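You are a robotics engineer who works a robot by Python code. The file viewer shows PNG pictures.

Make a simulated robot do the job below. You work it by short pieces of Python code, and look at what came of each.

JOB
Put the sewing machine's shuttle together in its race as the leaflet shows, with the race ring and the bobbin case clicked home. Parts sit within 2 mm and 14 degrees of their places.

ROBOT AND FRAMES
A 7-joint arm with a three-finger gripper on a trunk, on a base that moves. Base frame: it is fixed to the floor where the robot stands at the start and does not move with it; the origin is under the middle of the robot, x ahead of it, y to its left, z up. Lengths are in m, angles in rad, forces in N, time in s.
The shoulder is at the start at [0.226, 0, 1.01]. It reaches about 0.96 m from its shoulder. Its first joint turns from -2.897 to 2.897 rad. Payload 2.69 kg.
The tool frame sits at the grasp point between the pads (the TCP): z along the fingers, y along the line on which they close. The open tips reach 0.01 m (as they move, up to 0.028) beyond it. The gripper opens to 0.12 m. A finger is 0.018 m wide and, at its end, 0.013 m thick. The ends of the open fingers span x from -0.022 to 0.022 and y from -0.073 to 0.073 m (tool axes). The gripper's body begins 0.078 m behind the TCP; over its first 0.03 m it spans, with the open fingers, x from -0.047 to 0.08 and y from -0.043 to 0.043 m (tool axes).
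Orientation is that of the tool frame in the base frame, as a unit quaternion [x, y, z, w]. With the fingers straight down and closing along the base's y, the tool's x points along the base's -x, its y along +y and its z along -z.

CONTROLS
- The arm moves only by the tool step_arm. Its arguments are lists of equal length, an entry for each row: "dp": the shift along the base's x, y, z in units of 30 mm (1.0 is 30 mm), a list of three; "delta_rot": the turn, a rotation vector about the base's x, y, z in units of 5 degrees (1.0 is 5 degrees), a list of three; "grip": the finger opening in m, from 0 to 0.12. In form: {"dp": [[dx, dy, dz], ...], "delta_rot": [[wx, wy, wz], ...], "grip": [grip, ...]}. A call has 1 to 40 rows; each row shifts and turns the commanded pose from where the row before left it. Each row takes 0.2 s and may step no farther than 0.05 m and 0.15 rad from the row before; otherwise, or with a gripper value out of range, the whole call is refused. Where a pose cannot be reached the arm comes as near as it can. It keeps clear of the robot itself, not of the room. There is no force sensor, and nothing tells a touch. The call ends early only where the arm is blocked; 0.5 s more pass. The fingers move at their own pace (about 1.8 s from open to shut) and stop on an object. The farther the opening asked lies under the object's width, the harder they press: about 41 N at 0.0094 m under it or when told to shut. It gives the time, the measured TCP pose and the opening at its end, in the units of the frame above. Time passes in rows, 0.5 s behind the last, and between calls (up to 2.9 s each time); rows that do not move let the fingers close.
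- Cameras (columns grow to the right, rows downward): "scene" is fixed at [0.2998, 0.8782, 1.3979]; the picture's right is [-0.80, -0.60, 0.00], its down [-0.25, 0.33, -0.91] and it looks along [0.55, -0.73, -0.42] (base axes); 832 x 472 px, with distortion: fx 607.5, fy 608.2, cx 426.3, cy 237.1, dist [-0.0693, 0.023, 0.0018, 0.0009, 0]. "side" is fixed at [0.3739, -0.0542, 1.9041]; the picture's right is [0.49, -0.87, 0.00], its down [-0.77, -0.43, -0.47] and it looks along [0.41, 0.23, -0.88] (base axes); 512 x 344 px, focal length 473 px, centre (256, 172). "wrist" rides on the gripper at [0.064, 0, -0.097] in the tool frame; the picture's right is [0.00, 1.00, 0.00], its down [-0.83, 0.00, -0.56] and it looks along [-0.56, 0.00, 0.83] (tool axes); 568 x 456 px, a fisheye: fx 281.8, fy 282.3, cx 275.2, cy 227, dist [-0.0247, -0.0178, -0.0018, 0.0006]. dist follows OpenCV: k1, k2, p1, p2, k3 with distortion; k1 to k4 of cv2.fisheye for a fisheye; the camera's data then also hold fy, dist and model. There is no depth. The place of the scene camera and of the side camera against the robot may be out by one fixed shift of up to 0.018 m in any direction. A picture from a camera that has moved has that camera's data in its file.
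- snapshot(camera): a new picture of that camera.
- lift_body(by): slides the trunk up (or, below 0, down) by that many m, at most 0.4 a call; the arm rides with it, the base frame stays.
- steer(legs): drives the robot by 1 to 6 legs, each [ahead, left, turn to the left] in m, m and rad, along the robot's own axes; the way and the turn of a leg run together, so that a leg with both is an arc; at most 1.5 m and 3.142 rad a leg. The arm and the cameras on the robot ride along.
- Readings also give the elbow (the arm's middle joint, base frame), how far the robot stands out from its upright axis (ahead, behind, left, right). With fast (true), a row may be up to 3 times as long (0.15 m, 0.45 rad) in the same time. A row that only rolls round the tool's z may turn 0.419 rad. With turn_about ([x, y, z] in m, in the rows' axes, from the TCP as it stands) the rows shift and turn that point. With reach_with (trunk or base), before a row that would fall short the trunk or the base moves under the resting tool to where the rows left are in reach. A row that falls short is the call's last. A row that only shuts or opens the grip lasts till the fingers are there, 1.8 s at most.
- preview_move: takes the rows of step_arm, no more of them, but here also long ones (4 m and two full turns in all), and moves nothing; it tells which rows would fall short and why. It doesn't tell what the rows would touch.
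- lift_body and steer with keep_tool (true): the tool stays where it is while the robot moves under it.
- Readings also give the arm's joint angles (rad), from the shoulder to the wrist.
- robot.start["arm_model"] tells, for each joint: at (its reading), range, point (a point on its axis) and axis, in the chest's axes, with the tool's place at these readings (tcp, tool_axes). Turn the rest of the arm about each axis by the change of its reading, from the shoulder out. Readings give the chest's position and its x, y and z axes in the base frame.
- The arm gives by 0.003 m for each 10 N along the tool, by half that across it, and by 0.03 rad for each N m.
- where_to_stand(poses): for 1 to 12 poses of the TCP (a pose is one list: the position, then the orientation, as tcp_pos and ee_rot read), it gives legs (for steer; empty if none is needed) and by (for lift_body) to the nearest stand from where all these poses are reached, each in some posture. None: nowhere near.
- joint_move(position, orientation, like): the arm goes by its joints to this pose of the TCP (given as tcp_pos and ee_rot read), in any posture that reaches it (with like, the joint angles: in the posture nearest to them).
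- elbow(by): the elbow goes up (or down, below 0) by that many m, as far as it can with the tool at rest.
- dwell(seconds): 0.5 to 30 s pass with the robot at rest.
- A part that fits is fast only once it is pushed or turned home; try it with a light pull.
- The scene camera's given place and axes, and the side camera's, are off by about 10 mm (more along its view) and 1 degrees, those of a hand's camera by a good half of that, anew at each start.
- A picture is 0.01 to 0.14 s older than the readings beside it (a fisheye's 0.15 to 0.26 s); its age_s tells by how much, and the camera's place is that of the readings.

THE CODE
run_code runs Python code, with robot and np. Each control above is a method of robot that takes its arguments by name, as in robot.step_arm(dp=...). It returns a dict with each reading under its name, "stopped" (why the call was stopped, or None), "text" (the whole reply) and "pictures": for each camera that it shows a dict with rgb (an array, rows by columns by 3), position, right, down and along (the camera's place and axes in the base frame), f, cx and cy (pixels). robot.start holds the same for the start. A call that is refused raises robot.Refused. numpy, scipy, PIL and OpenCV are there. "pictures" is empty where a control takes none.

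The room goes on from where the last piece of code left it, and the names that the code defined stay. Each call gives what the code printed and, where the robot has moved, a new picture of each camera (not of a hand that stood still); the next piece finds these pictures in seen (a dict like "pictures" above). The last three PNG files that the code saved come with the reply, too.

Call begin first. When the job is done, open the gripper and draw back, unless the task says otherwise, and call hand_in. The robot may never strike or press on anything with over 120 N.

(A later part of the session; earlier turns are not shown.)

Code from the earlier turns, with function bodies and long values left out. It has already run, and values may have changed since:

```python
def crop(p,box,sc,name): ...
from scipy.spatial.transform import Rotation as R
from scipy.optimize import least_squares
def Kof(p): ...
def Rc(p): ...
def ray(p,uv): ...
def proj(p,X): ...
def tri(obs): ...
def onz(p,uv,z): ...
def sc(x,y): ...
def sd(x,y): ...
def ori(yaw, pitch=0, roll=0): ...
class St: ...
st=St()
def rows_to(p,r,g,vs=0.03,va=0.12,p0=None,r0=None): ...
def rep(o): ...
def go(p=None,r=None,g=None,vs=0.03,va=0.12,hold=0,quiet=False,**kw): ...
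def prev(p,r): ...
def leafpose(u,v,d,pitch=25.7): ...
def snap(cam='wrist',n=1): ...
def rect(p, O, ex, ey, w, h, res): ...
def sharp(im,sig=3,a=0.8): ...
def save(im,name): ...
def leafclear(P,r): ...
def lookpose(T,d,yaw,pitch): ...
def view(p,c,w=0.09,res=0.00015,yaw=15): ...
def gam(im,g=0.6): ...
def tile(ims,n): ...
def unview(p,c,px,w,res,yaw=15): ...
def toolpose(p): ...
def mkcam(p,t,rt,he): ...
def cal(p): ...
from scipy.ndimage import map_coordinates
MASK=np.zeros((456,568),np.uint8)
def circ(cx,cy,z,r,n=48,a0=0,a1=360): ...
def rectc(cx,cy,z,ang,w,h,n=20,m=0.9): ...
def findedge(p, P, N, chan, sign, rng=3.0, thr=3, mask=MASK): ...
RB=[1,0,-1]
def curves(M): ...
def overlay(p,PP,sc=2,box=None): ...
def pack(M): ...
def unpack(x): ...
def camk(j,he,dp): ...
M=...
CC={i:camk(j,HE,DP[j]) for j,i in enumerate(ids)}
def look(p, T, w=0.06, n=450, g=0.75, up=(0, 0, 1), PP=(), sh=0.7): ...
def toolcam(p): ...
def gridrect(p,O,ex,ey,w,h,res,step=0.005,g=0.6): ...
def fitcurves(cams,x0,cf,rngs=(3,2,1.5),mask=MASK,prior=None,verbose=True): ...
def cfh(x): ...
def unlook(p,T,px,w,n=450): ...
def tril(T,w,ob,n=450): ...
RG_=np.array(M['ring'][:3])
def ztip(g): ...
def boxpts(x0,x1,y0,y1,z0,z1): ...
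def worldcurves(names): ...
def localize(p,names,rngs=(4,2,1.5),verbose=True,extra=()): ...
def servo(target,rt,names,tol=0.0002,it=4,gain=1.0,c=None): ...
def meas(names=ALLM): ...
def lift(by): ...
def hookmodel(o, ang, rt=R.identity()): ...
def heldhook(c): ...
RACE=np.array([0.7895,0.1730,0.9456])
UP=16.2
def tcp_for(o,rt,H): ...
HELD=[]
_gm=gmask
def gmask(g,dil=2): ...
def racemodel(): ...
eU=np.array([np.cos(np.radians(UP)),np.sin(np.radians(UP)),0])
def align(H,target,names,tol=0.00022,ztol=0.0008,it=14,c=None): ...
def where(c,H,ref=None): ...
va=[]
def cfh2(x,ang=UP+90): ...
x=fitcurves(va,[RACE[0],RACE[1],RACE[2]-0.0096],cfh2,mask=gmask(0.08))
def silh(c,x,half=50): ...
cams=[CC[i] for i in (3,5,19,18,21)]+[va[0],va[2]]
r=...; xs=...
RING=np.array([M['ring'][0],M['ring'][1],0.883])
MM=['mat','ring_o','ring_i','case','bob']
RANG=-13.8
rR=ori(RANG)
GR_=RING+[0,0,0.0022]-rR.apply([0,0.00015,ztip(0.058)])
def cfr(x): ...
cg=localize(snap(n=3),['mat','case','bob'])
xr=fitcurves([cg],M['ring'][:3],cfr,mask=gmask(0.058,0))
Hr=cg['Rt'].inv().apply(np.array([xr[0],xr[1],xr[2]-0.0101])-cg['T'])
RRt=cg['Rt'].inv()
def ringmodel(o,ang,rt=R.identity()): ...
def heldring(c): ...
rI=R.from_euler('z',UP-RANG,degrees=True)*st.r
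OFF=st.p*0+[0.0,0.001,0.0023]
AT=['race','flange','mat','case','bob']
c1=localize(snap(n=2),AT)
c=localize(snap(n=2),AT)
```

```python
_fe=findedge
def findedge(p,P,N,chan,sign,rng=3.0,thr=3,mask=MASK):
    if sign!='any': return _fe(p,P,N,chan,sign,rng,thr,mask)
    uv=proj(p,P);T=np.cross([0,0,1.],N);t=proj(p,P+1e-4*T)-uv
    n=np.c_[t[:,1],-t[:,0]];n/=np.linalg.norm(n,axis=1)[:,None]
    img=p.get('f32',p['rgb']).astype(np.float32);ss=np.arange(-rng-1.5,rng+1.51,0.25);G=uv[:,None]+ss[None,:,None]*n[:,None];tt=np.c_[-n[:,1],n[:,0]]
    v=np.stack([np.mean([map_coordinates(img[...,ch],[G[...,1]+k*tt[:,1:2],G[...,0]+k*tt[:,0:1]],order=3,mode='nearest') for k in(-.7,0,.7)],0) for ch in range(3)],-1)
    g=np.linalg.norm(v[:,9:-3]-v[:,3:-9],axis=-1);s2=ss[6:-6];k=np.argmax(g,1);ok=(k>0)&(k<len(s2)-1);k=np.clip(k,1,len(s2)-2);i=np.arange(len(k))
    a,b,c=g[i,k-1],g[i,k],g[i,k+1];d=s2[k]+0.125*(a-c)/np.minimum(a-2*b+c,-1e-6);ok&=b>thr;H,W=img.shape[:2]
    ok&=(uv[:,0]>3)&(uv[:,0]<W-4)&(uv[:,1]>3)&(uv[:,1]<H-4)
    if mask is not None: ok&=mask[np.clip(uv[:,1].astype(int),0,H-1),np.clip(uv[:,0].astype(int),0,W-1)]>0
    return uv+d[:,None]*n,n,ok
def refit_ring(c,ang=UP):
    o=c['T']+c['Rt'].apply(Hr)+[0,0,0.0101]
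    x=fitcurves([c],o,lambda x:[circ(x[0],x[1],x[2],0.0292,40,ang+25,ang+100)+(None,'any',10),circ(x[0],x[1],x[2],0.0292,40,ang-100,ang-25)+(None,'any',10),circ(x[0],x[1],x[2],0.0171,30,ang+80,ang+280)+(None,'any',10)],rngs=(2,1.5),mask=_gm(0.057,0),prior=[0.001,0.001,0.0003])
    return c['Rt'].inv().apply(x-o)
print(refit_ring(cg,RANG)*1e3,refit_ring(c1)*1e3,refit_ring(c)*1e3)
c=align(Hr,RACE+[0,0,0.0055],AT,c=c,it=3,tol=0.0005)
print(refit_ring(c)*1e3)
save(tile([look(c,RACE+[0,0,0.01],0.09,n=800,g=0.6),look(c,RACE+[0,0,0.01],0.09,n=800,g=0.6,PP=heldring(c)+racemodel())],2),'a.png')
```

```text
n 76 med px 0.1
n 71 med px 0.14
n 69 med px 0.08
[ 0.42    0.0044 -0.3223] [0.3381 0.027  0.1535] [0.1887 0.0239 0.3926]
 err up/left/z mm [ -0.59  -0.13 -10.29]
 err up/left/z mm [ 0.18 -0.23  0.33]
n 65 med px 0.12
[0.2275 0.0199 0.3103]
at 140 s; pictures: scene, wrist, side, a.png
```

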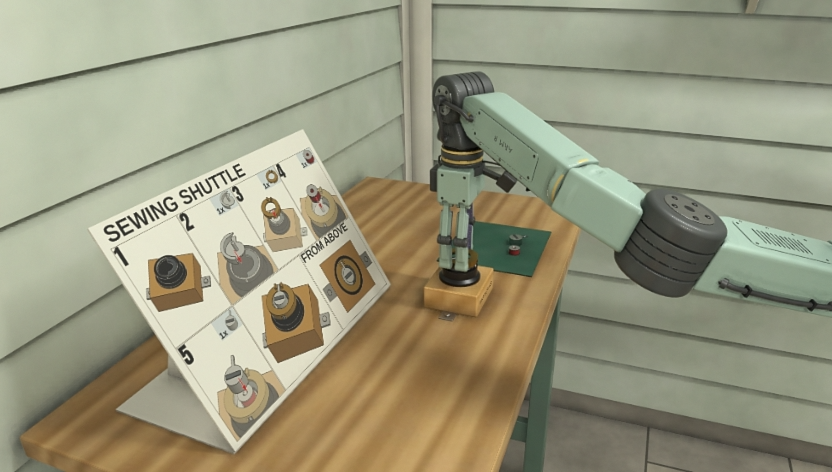

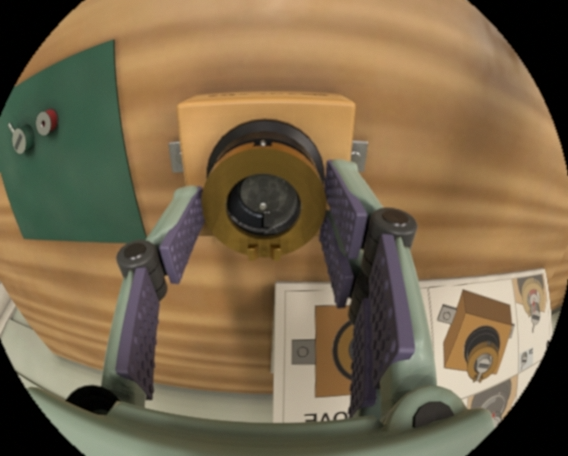

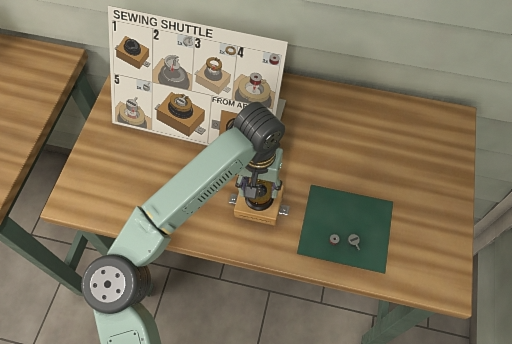

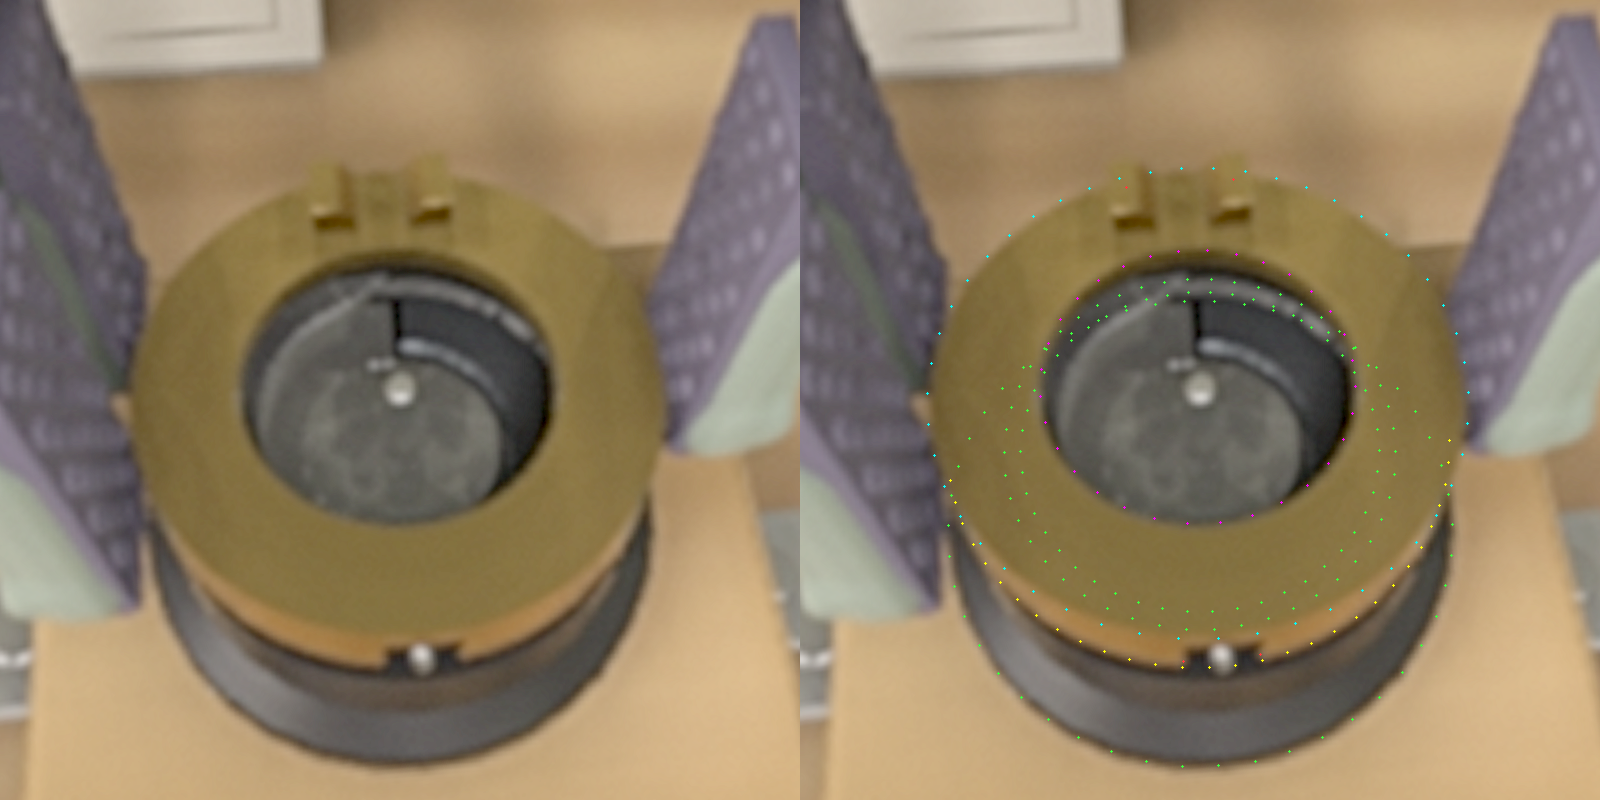

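```python
Hr=Hr+[0.0003,0,0.0001]
c=align(Hr,RACE+[0,0,0.003],AT,c=c,tol=0.00025)
def stepdown(H,by,names,n=2):
    lift(by);o=go(hold=1,quiet=True);c=localize(snap(n=n),names,verbose=False)
    print('by',by,'part up/left/z',where(c,H),'lag z mm',round((c['T'][2]-st.p[2])*1e3,2),'tilt',np.round(np.degrees((c['Rt']*st.r.inv()).as_rotvec()),2),'grip',o['grip_width']);return c
print('lag',(c['T'][2]-st.p[2])*1e3)
cs=[]
for by in(-0.003,-0.002,-0.002): c=stepdown(Hr,by,AT);print(refit_ring(c)*1e3);cs.append(c)
save(tile([look(k,RACE+[0,0,0.005],0.09,n=600,g=0.6,PP=heldring(k)) for k in cs],3),'a.png')
```

```text
err up/left/z mm [ 0.48 -0.22 -2.07]
 err up/left/z mm [ 0.38 -0.03  0.13]
 err up/left/z mm [-0.    0.95  0.23]
 err up/left/z mm [ 0.26 -0.11 -0.33]
 err up/left/z mm [ 0.31 -0.03 -0.37]
 err up/left/z mm [ 0.31 -0.05 -0.48]
 err up/left/z mm [-1.    0.67 -0.12]
 err up/left/z mm [ 0.43 -0.28  0.15]
 err up/left/z mm [ 0.73 -0.42  0.16]
 err up/left/z mm [-0.57  0.27 -0.51]
 err up/left/z mm [-0.63  0.21 -0.3 ]
 err up/left/z mm [ 0.12 -0.22 -0.06]
 err up/left/z mm [ 0.08 -0.16  0.1 ]
lag -1.6325793877173256
by -0.003 part up/left/z [ 0.02  0.16 -0.55] lag z mm -2.08 tilt [-0.2   0.11  0.07] grip 0.0572
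n 66 med px 0.13
[-0.1004 -0.0165  0.204 ]
by -0.002 part up/left/z [-0.21 -0.05 -1.77] lag z mm -1.31 tilt [-0.23  0.15  0.09] grip 0.0572
n 71 med px 0.11
[-0.2302 -0.0835  0.32  ]
by -0.002 part up/left/z [-0.18 -0.03 -1.75] lag z mm 0.72 tilt [-0.23  0.13  0.09] grip 0.0572
n 71 med px 0.1
[-0.1814 -0.0498  0.2835]
at 151 s; pictures: scene, wrist, side, a.png
```

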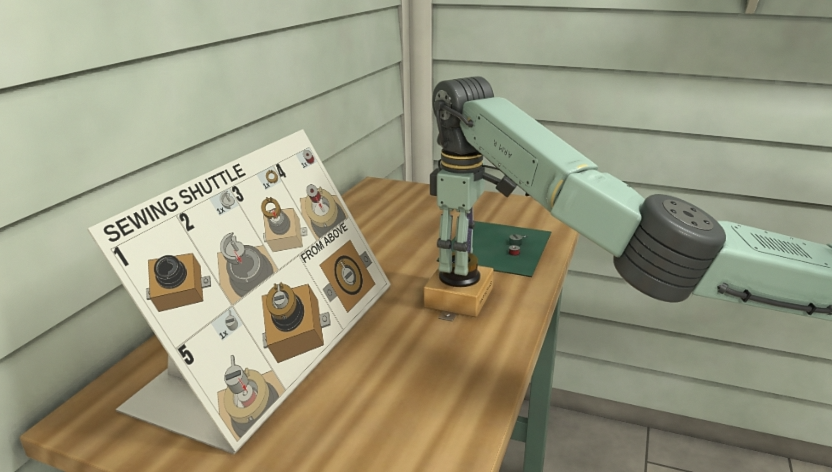

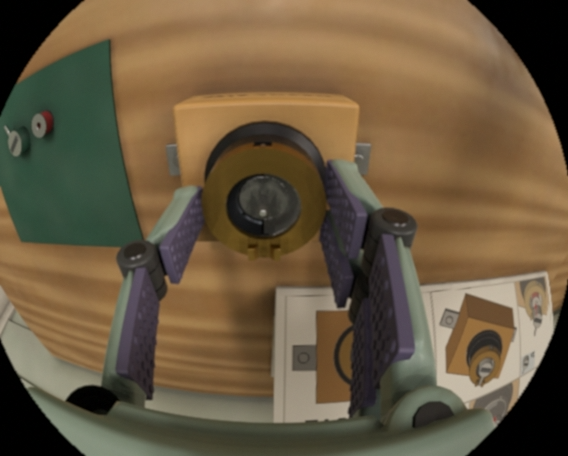

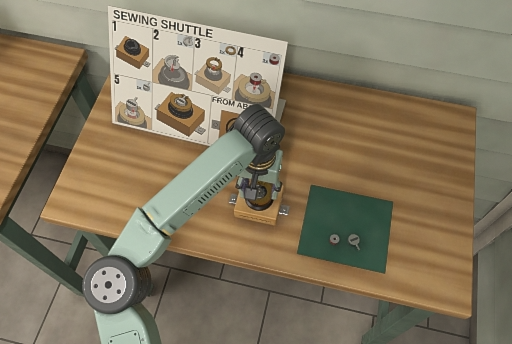

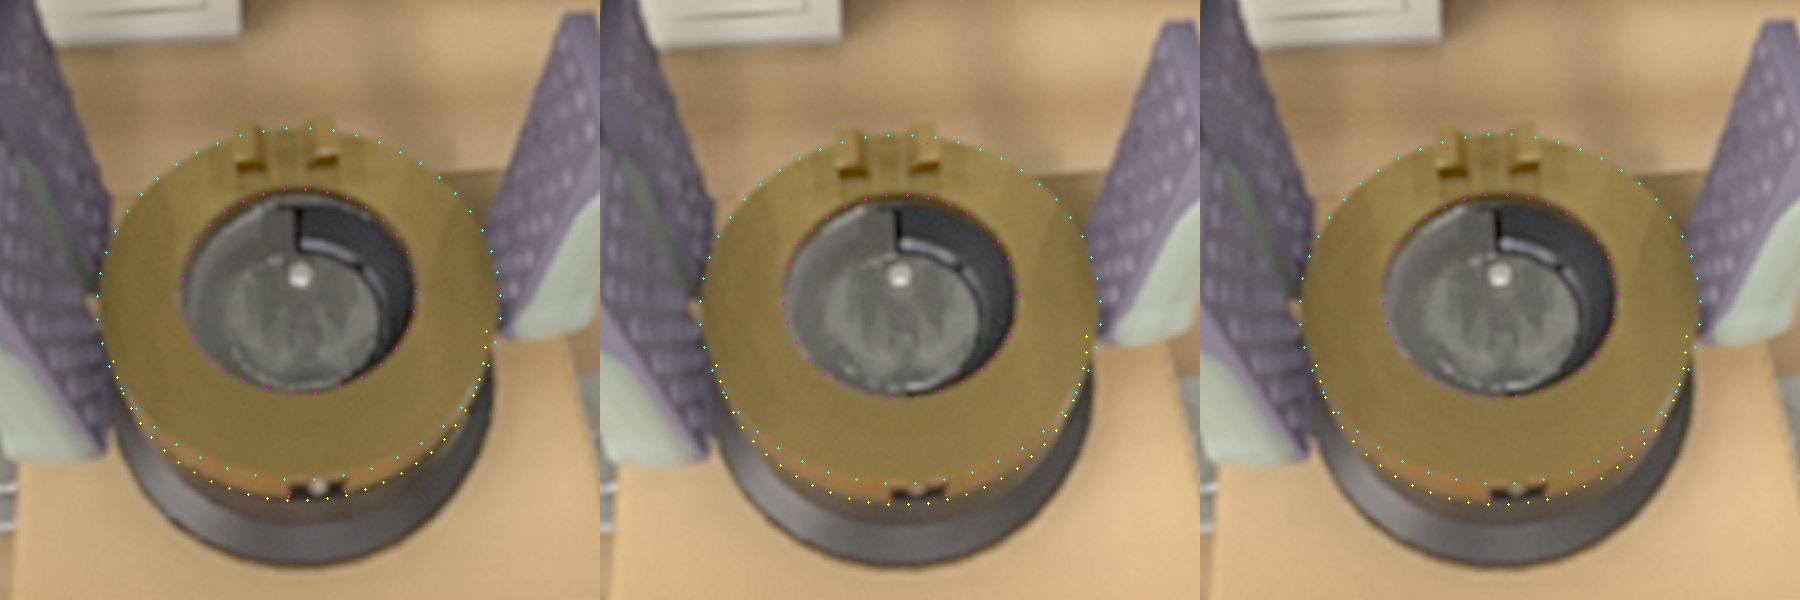

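```python
cs=[]
for by in(-0.002,-0.002,-0.002):
    c=stepdown(Hr,by,AT);print(refit_ring(c)*1e3,st.last['chest position'],st.last['tcp_pos']);cs.append(c)
save(tile([look(k,RACE+[0,0,0.005],0.09,n=600,g=0.6,PP=heldring(k)) for k in cs],3),'a.png')
```

```text
by -0.002 part up/left/z [-0.18 -0.09 -1.86] lag z mm 2.61 tilt [-0.22 -0.03  0.08] grip 0.0572
n 69 med px 0.13
[-0.1624 -0.0647  0.2533] [0.1259, 0.0007, 1.0024] [0.7894, 0.1733, 0.9738]
by -0.002 part up/left/z [-0.16 -0.12 -1.7 ] lag z mm 4.77 tilt [-0.12 -0.25  0.04] grip 0.0572
n 68 med px 0.11
[-0.2184 -0.0905  0.3533] [0.1256, -0.0011, 0.9993] [0.7894, 0.1733, 0.9738]
by -0.002 part up/left/z [-0.17 -0.13 -1.77] lag z mm 6.7 tilt [-0.1  -0.33  0.05] grip 0.0572
n 68 med px 0.11
[-0.2141 -0.1002  0.2906] [0.1254, -0.0011, 0.9993] [0.7893, 0.1733, 0.9737]
at 154 s; pictures: scene, wrist, side, a.png
```

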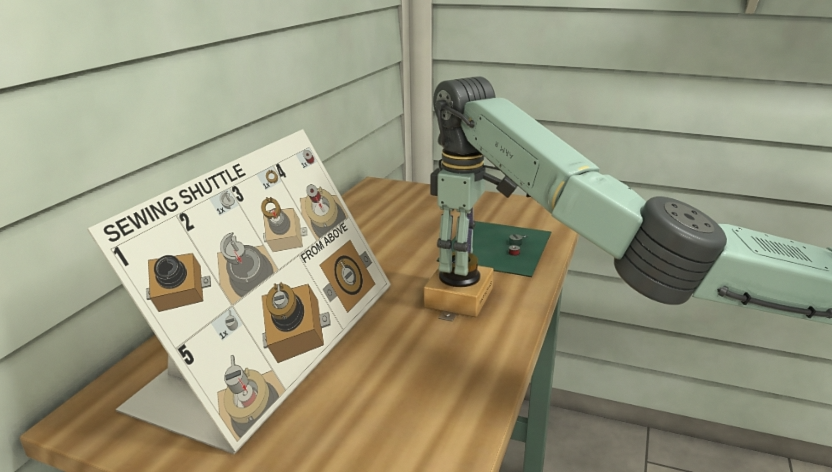

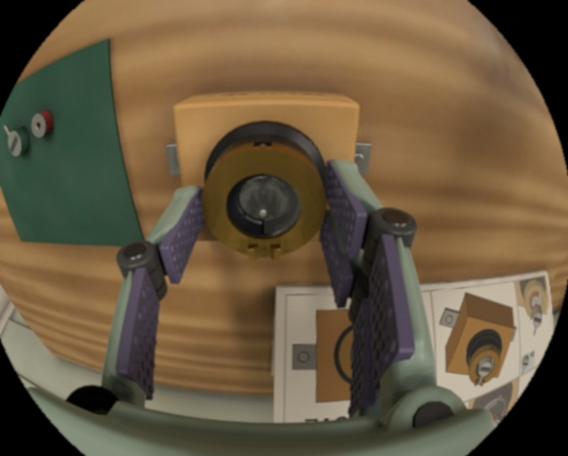

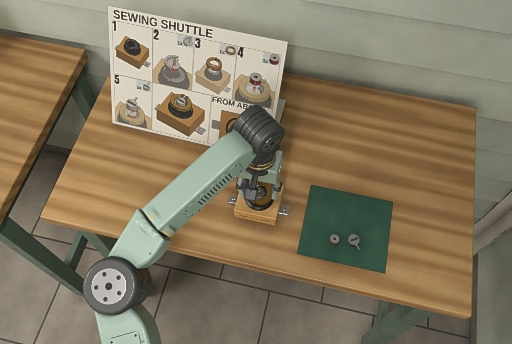

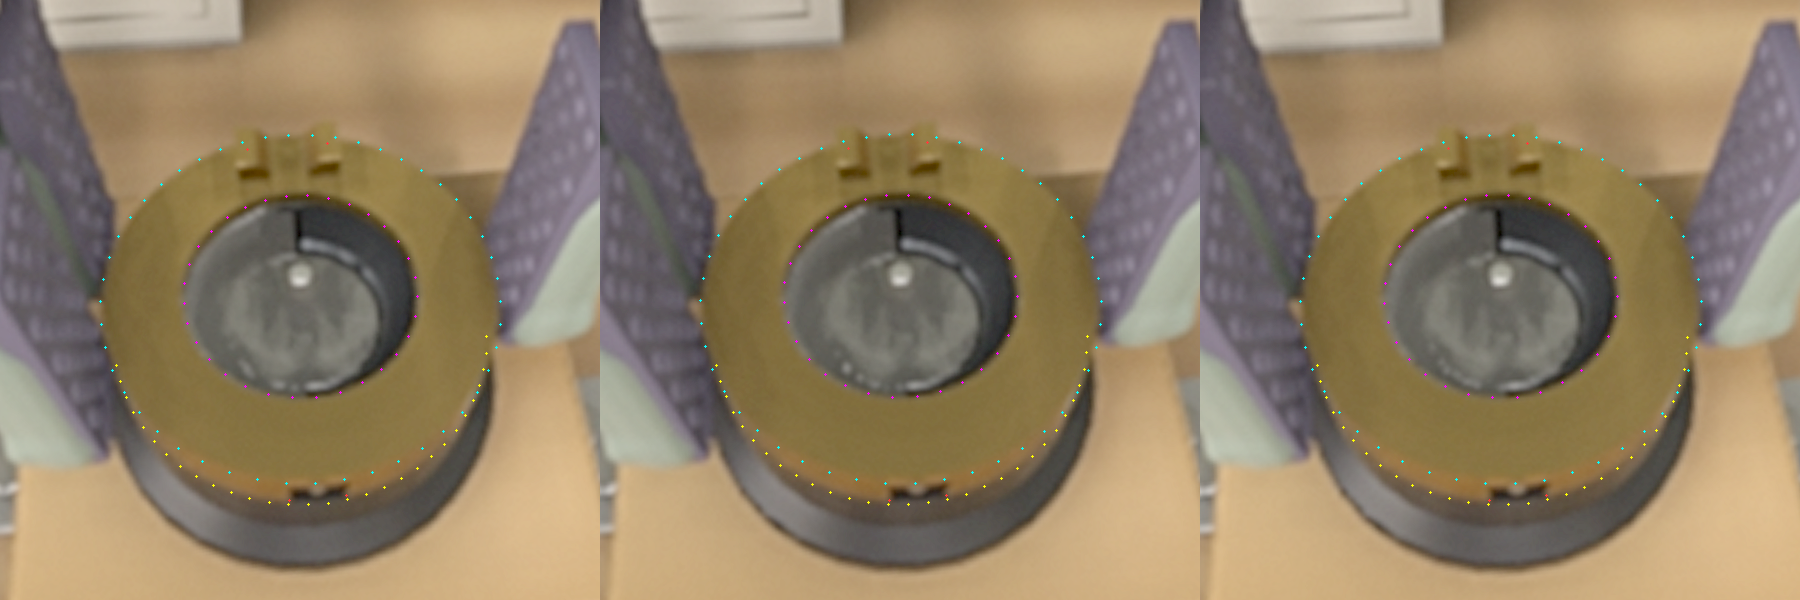

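```python
cs=[]
for by in(0.004,0.004,0.0015,0.0012):
    c=stepdown(Hr,by,AT);print(refit_ring(c)*1e3,st.last['chest position'],st.last['joint angles']);cs.append(c)
    if where(c,Hr)[2]>-0.8: break
```

```text
by 0.004 part up/left/z [-0.17 -0.11 -1.76] lag z mm 2.71 tilt [-0.13 -0.26  0.04] grip 0.0572
n 69 med px 0.11
[-0.1217 -0.0731  0.1749] [0.1258, -0.0011, 0.9992] [-0.955, 1.843, 1.363, 1.257, 1.372, 1.838, 2.499]
by 0.004 part up/left/z [-0.19 -0.09 -1.77] lag z mm -1.3 tilt [-0.2  -0.01  0.03] grip 0.0572
n 68 med px 0.14
[-0.3155 -0.1002  0.3978] [0.1259, -0.0004, 1.0044] [-0.956, 1.838, 1.37, 1.264, 1.37, 1.833, 2.498]
by 0.0015 part up/left/z [-0.19 -0.08 -1.78] lag z mm -2.82 tilt [-0.21  0.07  0.02] grip 0.0572
n 69 med px 0.13
[-0.2    -0.0756  0.264 ] [0.126, -0.0004, 1.0043] [-0.956, 1.84, 1.37, 1.262, 1.37, 1.834, 2.499]
by 0.0012 part up/left/z [-0.16  0.02  0.72] lag z mm -1.52 tilt [-0.17  0.03  0.09] grip 0.0572
n 69 med px 0.12
[ 0.0714  0.0404 -0.0632] [0.1256, 0.001, 1.0081] [-0.956, 1.838, 1.372, 1.262, 1.37, 1.833, 2.498]
at 159 s; pictures: scene, wrist, side
```

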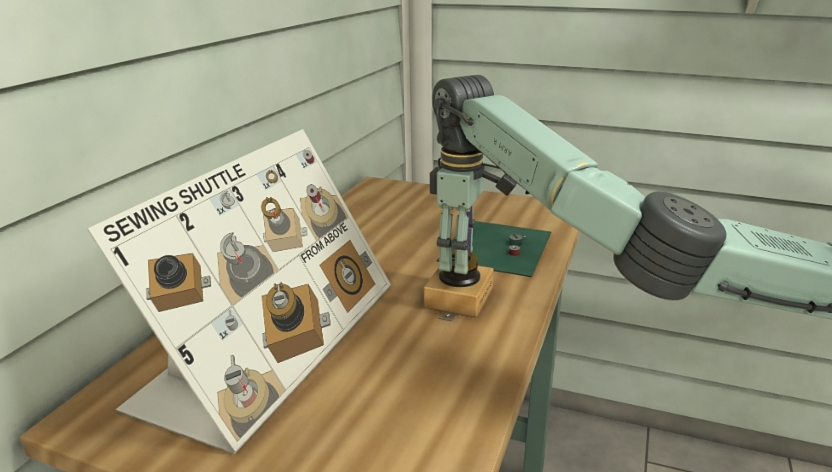

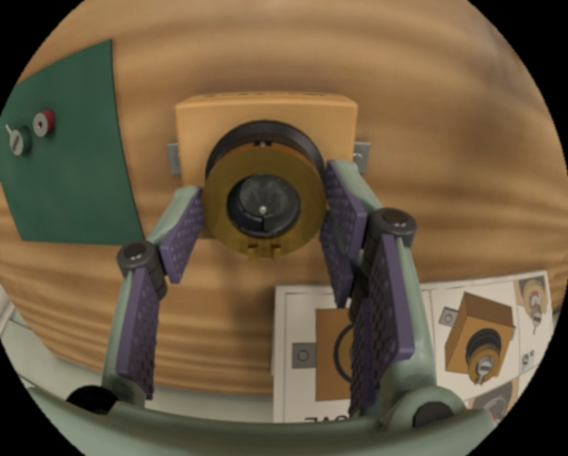

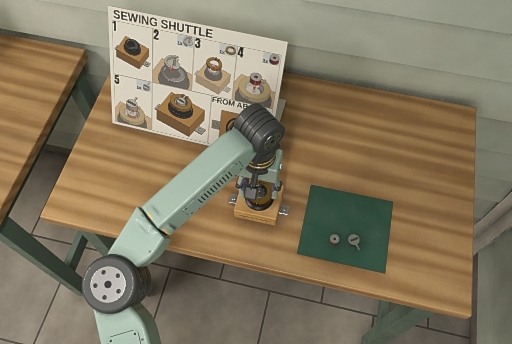

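```python
Z0=st.p.copy()
def armz(dz,H=None,names=None,vs=0.002):
    o=go(Z0+[0,0,dz*1e-3],vs=vs,hold=2,quiet=True);c=localize(snap(n=1),names or AT,verbose=False)
    print('cmd',dz,'part',where(c,Hr if H is None else H),'lag',round((c['T'][2]-st.p[2])*1e3,2),'tilt',np.round(np.degrees((c['Rt']*st.r.inv()).as_rotvec()),2),o['joint angles'][1:6],o['chest position'][2]);return c
for dz in(-1,-2,-2.5,-3,-2.5,-2,-1.5,-1,-0.5,0): c=armz(dz)
```

```text
cmd -1 part [-0.06  0.06  0.18] lag -1.05 tilt [-0.22  0.09  0.08] [1.838, 1.372, 1.262, 1.37, 1.833] 1.0081
cmd -2 part [-0.    0.16 -1.12] lag -1.36 tilt [-0.16  0.07  0.08] [1.834, 1.374, 1.264, 1.372, 1.831] 1.0081
cmd -2.5 part [ 0.    0.14 -1.57] lag -1.3 tilt [-0.2   0.09  0.08] [1.834, 1.374, 1.264, 1.372, 1.831] 1.0081
cmd -3 part [ 0.07  0.15 -1.89] lag -1.13 tilt [-0.21  0.09  0.08] [1.834, 1.374, 1.265, 1.372, 1.829] 1.0081
cmd -2.5 part [ 0.01  0.13 -1.78] lag -1.51 tilt [-0.19  0.08  0.07] [1.834, 1.374, 1.264, 1.372, 1.829] 1.0081
cmd -2 part [ 0.02  0.26 -1.24] lag -1.48 tilt [-0.16  0.11  0.11] [1.834, 1.374, 1.264, 1.372, 1.831] 1.0081
cmd -1.5 part [ 0.09  0.18 -1.04] lag -1.77 tilt [-0.17  0.1   0.1 ] [1.834, 1.374, 1.264, 1.372, 1.831] 1.0081
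cmd -1 part [ 0.14  0.25 -0.5 ] lag -1.74 tilt [-0.22  0.08  0.07] [1.836, 1.372, 1.262, 1.372, 1.833] 1.0081
cmd -0.5 part [ 0.15  0.21 -0.47] lag -2.2 tilt [-0.21  0.09  0.07] [1.836, 1.372, 1.262, 1.372, 1.833] 1.0081
cmd 0 part [0.14 0.24 0.56] lag -1.67 tilt [-0.15  0.07  0.08] [1.838, 1.372, 1.26, 1.37, 1.833] 1.0081
at 166 s; pictures: scene, wrist, side
```

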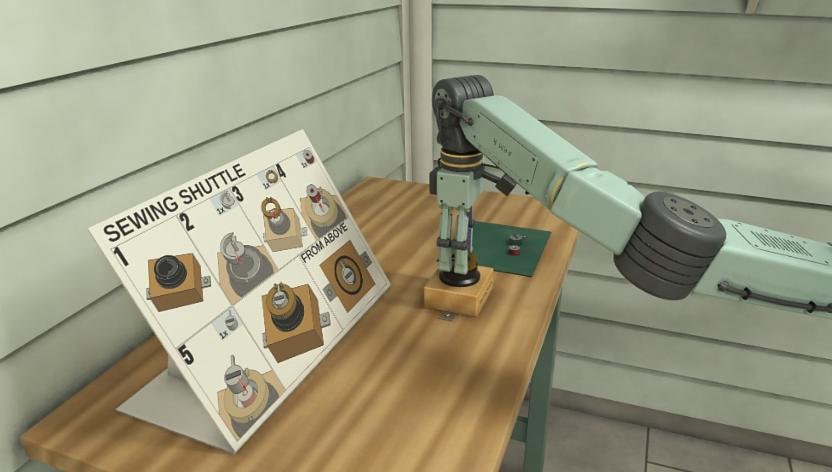

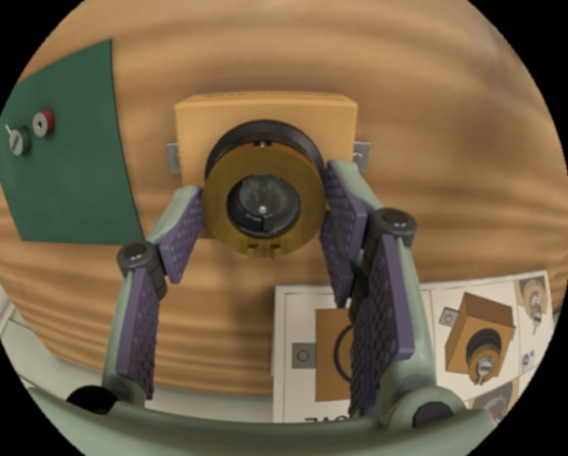

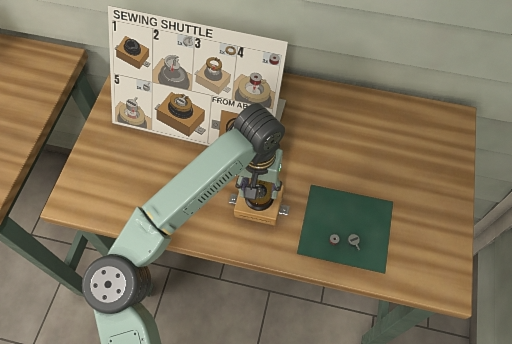

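```python
for dz in(-3,-5,-7,-9,-12,-7,-3,-2,-1.5,-1): c=armz(dz)
print(refit_ring(c)*1e3)
```

```text
cmd -3 part [ 0.11  0.04 -1.98] lag -1.21 tilt [-0.24  0.1   0.05] [1.834, 1.374, 1.264, 1.372, 1.829] 1.0081
cmd -5 part [ 0.13 -0.01 -2.03] lag 0.74 tilt [-0.23  0.07  0.06] [1.833, 1.374, 1.264, 1.374, 1.829] 1.0082
cmd -7 part [ 0.11  0.07 -1.92] lag 2.85 tilt [-0.17 -0.07  0.07] [1.833, 1.374, 1.265, 1.374, 1.827] 1.0084
cmd -9 part [ 0.11  0.01 -1.82] lag 4.95 tilt [-0.09 -0.22  0.06] [1.833, 1.374, 1.269, 1.375, 1.826] 1.0085
cmd -12 part [ 0.18  0.02 -2.02] lag 7.75 tilt [-0.01 -0.39  0.03] [1.833, 1.374, 1.272, 1.377, 1.822] 1.0094
cmd -7 part [ 0.14  0.06 -1.92] lag 2.85 tilt [-0.04 -0.22  0.02] [1.833, 1.374, 1.271, 1.375, 1.826] 1.0071
cmd -3 part [ 0.18  0.   -2.18] lag -1.41 tilt [-0.17 -0.05  0.03] [1.834, 1.374, 1.267, 1.374, 1.827] 1.0071
cmd -2 part [-0.07  0.3  -1.14] lag -1.37 tilt [-0.17  0.13  0.11] [1.834, 1.374, 1.264, 1.372, 1.831] 1.0071
cmd -1.5 part [ 0.11  0.42 -0.71] lag -1.44 tilt [-0.23  0.12  0.09] [1.836, 1.372, 1.262, 1.372, 1.831] 1.0071
cmd -1 part [ 0.13  0.33 -0.7 ] lag -1.93 tilt [-0.22  0.11  0.07] [1.836, 1.372, 1.262, 1.372, 1.831] 1.0071
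n 70 med px 0.12
[-0.0918  0.0119  0.0673]
at 174 s; pictures: scene, wrist, side
```

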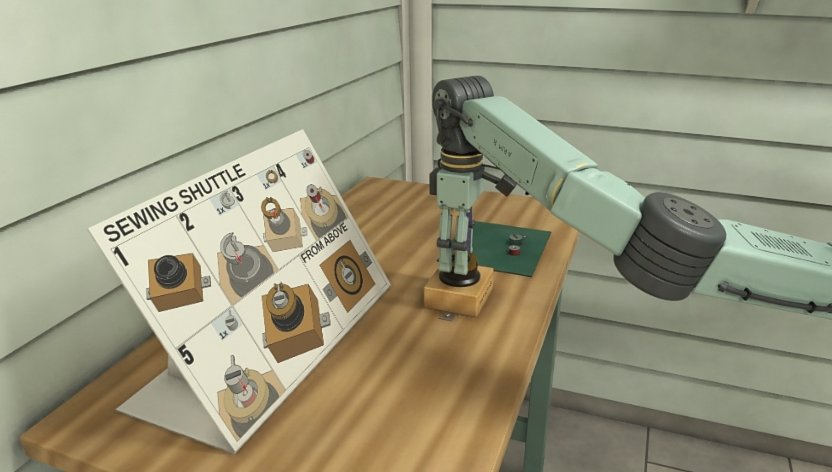

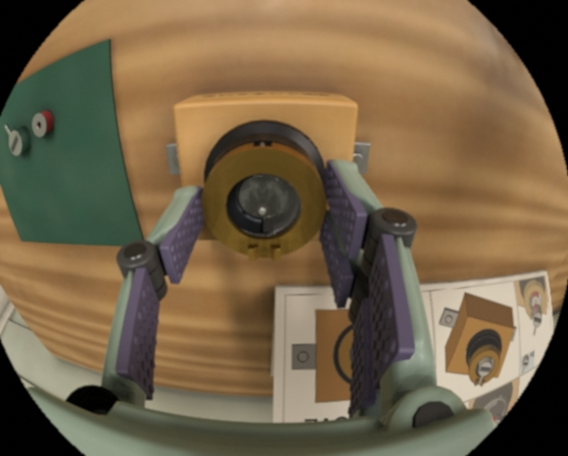

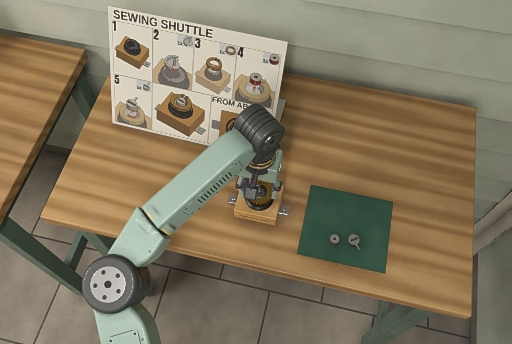

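```python
c=armz(-2.7);go(g=0.075,hold=2);HELD[:]=[]
go(st.p+[0,0,0.03],g=0.12,vs=0.01)
sv=[]
P=RACE-0.015*eU+[0,0,0.035];prev(P,ori(UP,45))
go(P,ori(UP,45),hold=2);sv.append(localize(snap(n=3),AT))
P=RACE-0.015*eU+[0,0,0.01];go(P,ori(UP,50),hold=2,vs=0.01);sv.append(localize(snap(n=3),AT))
save(tile([look(k,RACE,0.08,n=900,g=0.55) for k in sv],2),'a.png')
```

```text
cmd -2.7 part [ 0.08  0.28 -1.97] lag -1.5 tilt [-0.21  0.1   0.07] [1.834, 1.374, 1.264, 1.372, 1.829] 1.0071
t 176.2 tcp [0.7908 0.1722 0.9724] err mm [ 1.4 -1.7 -2. ] rot err deg [-0.13 -0.04 -0.01] grip 0.0744 stopped None
t 177.2 tcp [0.7892 0.1715 1.0023] err mm [-0.2 -2.4 -2.1] rot err deg [-0.13 -0.04 -0.01] grip 0.1195 stopped None
every row is in reach
t 179.0 tcp [0.7766 0.1673 0.9795] err mm [ 1.5 -1.5 -1.1] rot err deg [-0.11 -0.17  0.05] grip 0.1195 stopped None
loc [0.7764 0.168  0.9792] vs cmd mm [ 1.3  -0.78 -1.4 ] rot [-0.18 -0.01  0.03] n [6, 28, 0, 0, 14] med 0.09
t 180.1 tcp [0.7746 0.169  0.955 ] err mm [-0.5  0.2 -0.6] rot err deg [-0.11  0.27  0.01] grip 0.1195 stopped None
loc [0.7768 0.1686 0.9535] vs cmd mm [ 1.7  -0.24 -2.13] rot [-0.34  0.06  0.02] n [1, 27, 0, 0, 14] med 0.11
at 180 s; pictures: scene, wrist, side, a.png
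```

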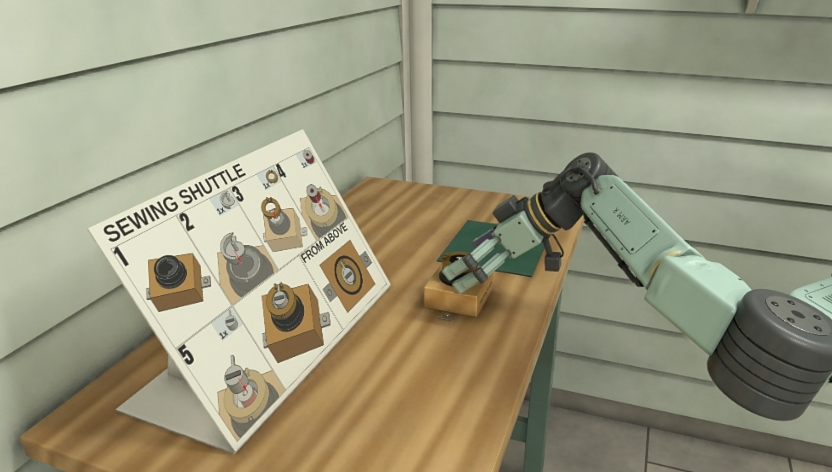

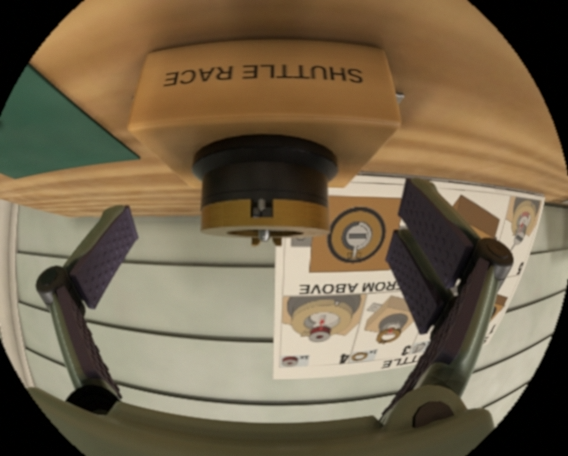

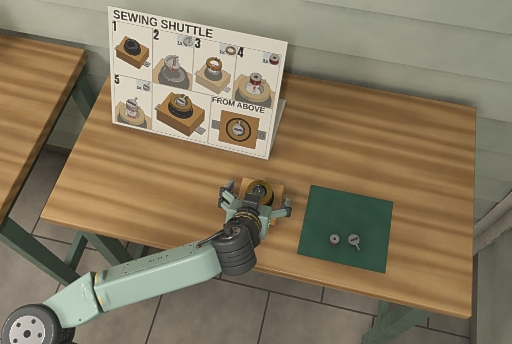

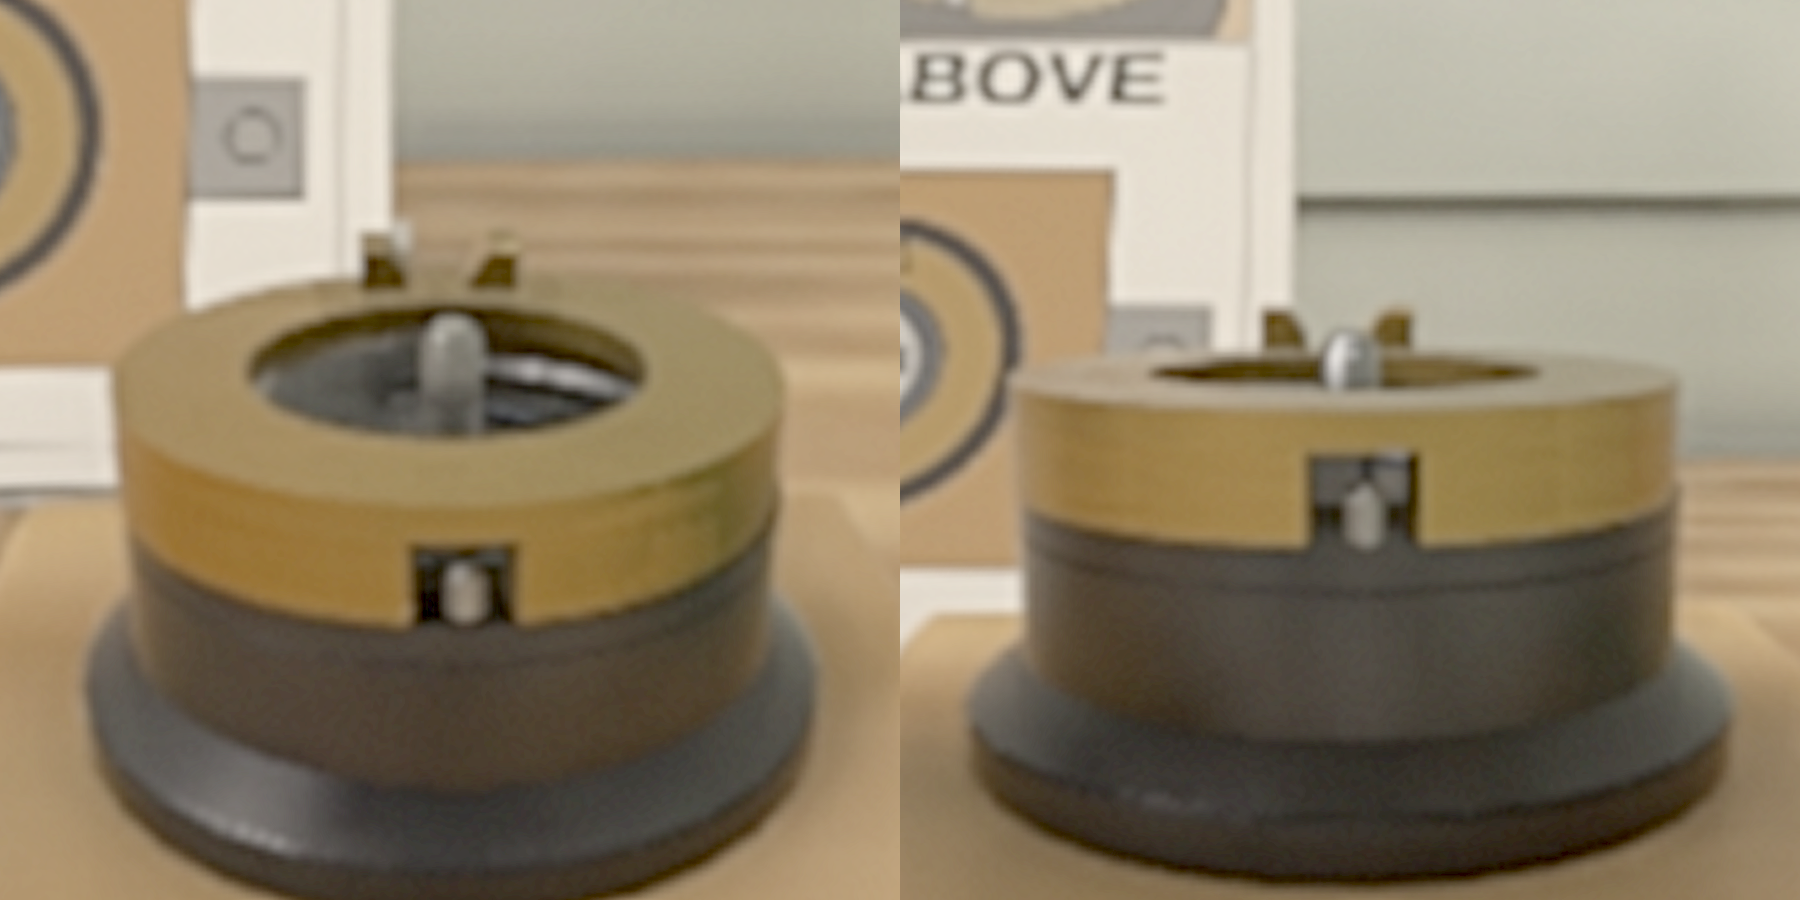

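```python
print(st.last['elbow'],st.last['joint angles'])
go(RACE-0.015*eU+[0,0,0.04],ori(UP,45),vs=0.01,quiet=True)
rP=ori(UP)
go(RACE+[0,0,0.065]+OFF,rP,hold=1);o=go(g=0.034,hold=2);print(o['elbow'],o['joint angles'])
AT=['flange','mat','case','bob']
c=localize(snap(n=2),AT)
def cfr2(x,ang=UP): return [circ(x[0],x[1],x[2],0.0292,60,ang-100,ang+100)+(None,'any',10),circ(x[0],x[1],x[2],0.0171,30,ang+80,ang+280)+(None,'any',10),circ(x[0],x[1],x[2],0.0292,30,ang+130,ang+230)+(None,'any',10)]
xr=fitcurves([c],RACE+[0,0,0.008],cfr2,mask=gmask(0.034,1));print((xr-RACE)*1e3)
Ht=np.array([0,0,ztip(0.034)])
c=align(Ht,RACE+[0,0,0.0081+0.002],AT,c=c,tol=0.0006,it=4)
save(look(c,RACE+[0,0,0.01],0.09,n=800,g=0.6),'a.png')
```

```text
[0.3214, 0.3435, 1.0657] [-1.395, 1.717, 1.374, 2.142, 2.117, 1.241, 1.986]
t 182.9 tcp [0.7913 0.1719 1.0115] err mm [ 1.8 -2.1 -1.4] rot err deg [-0.34 -0.05 -0.46] grip 0.1195 stopped None
t 184.6 tcp [0.7909 0.1722 1.0114] err mm [ 1.4 -1.8 -1.5] rot err deg [-0.02  0.11  0.01] grip 0.0338 stopped None
[0.458, 0.2515, 1.1286] [-0.929, 1.902, 1.372, 1.182, 1.325, 1.873, 2.531]
loc [0.7896 0.1729 1.0111] vs cmd mm [ 0.11 -1.13 -1.82] rot [-0.12  0.05  0.25] n [54, 23, 24, 23] med 0.09
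n 66 med px 0.33
[-0.494   0.2702  8.9707]
 err up/left/z mm [ -0.03   0.2  -27.38]
 err up/left/z mm [-0.66  0.17  0.27]
 err up/left/z mm [ 0.59 -0.4   0.15]
 err up/left/z mm [0.05 0.02 0.06]
at 188 s; pictures: scene, wrist, side, a.png
```

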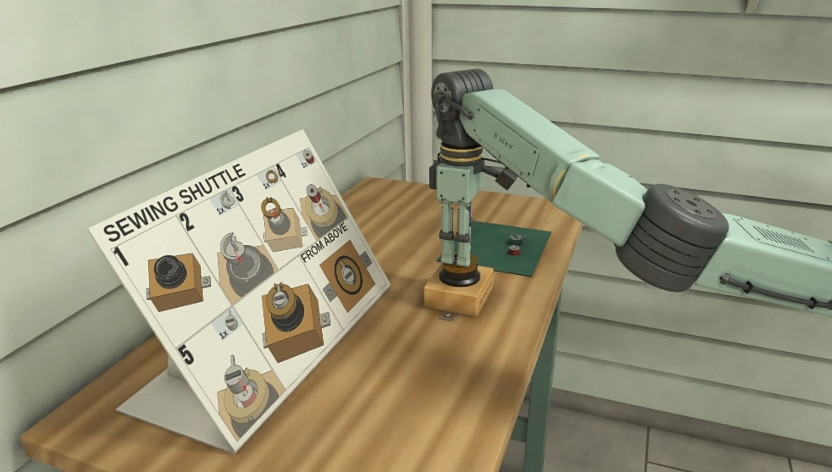

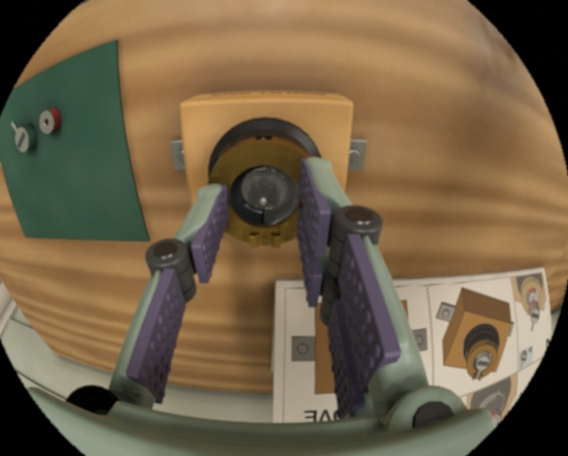

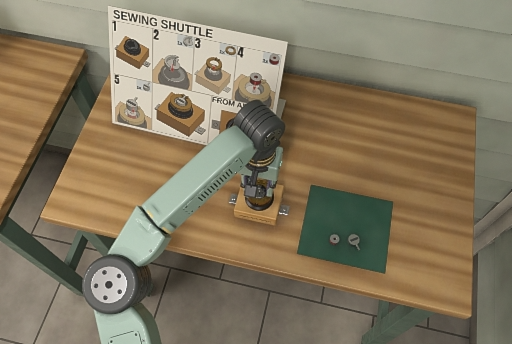

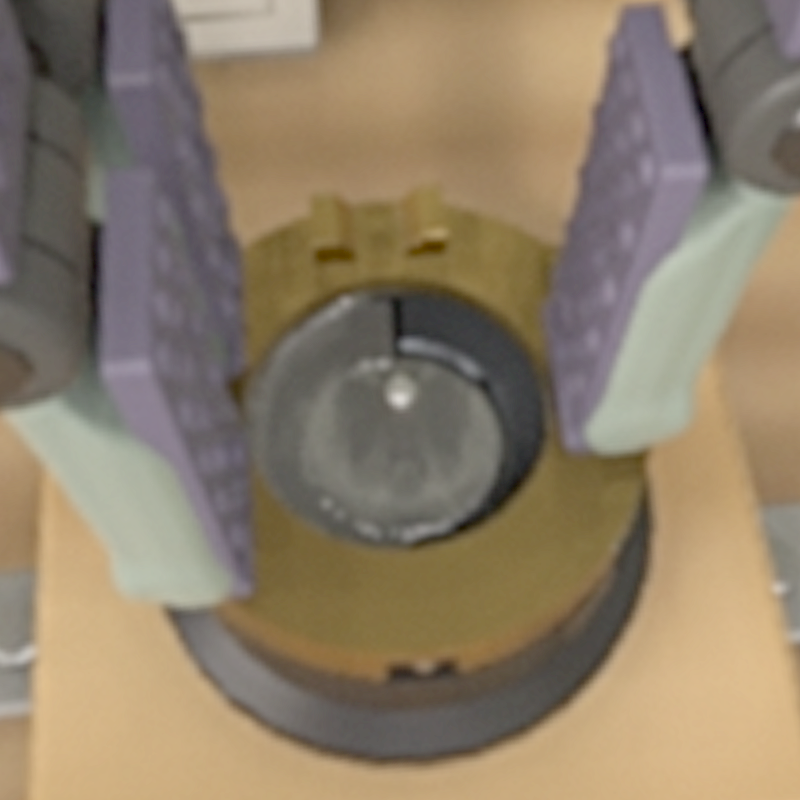

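```python
Z0=st.p.copy();cs=[]
for dz in(-2,-4,-7,-10,-14,-14,-7,-3,0):
    c=armz(dz,Ht);cs.append(c);print('   grip',st.last['grip_width'])
save(tile([look(cs[i],RACE+[0,0,0.005],0.075,n=600,g=0.6) for i in(0,2,3,4,6,8)],3),'a.png')
```

```text
cmd -2 part [-0.05 -0.08  7.99] lag -1.93 tilt [-0.17  0.04  0.22] [1.862, 1.389, 1.243, 1.342, 1.831] 1.008
   grip 0.0338
cmd -4 part [-0.14 -0.14  7.51] lag -0.41 tilt [-0.1   0.05  0.22] [1.861, 1.389, 1.244, 1.344, 1.829] 1.008
   grip 0.0338
cmd -7 part [-0.4  -0.4   7.41] lag 2.5 tilt [-0.06 -0.02  0.21] [1.861, 1.389, 1.244, 1.344, 1.829] 1.007
   grip 0.0338
cmd -10 part [-0.39 -0.46  7.35] lag 5.43 tilt [ 0.   -0.13  0.19] [1.861, 1.391, 1.246, 1.346, 1.827] 1.0071
   grip 0.0338
cmd -14 part [-0.52 -0.64  7.58] lag 9.66 tilt [ 0.21 -0.22  0.21] [1.861, 1.391, 1.248, 1.349, 1.826] 1.008
   grip 0.0338
cmd -14 part [-0.44 -0.58  7.46] lag 9.54 tilt [ 0.16 -0.24  0.2 ] [1.861, 1.391, 1.248, 1.347, 1.826] 1.0079
   grip 0.0338
cmd -7 part [-0.39 -0.41  7.27] lag 2.35 tilt [-0.09  0.02  0.19] [1.861, 1.389, 1.244, 1.344, 1.829] 1.0082
   grip 0.0338
cmd -3 part [0.61 0.04 7.48] lag -1.44 tilt [-0.16  0.13  0.24] [1.862, 1.389, 1.239, 1.344, 1.831] 1.0081
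   grip 0.0338
cmd 0 part [ 0.55  0.04 10.11] lag -1.81 tilt [-0.19  0.06  0.23] [1.866, 1.388, 1.236, 1.342, 1.834] 1.0082
   grip 0.0338
at 196 s; pictures: scene, wrist, side, a.png
```

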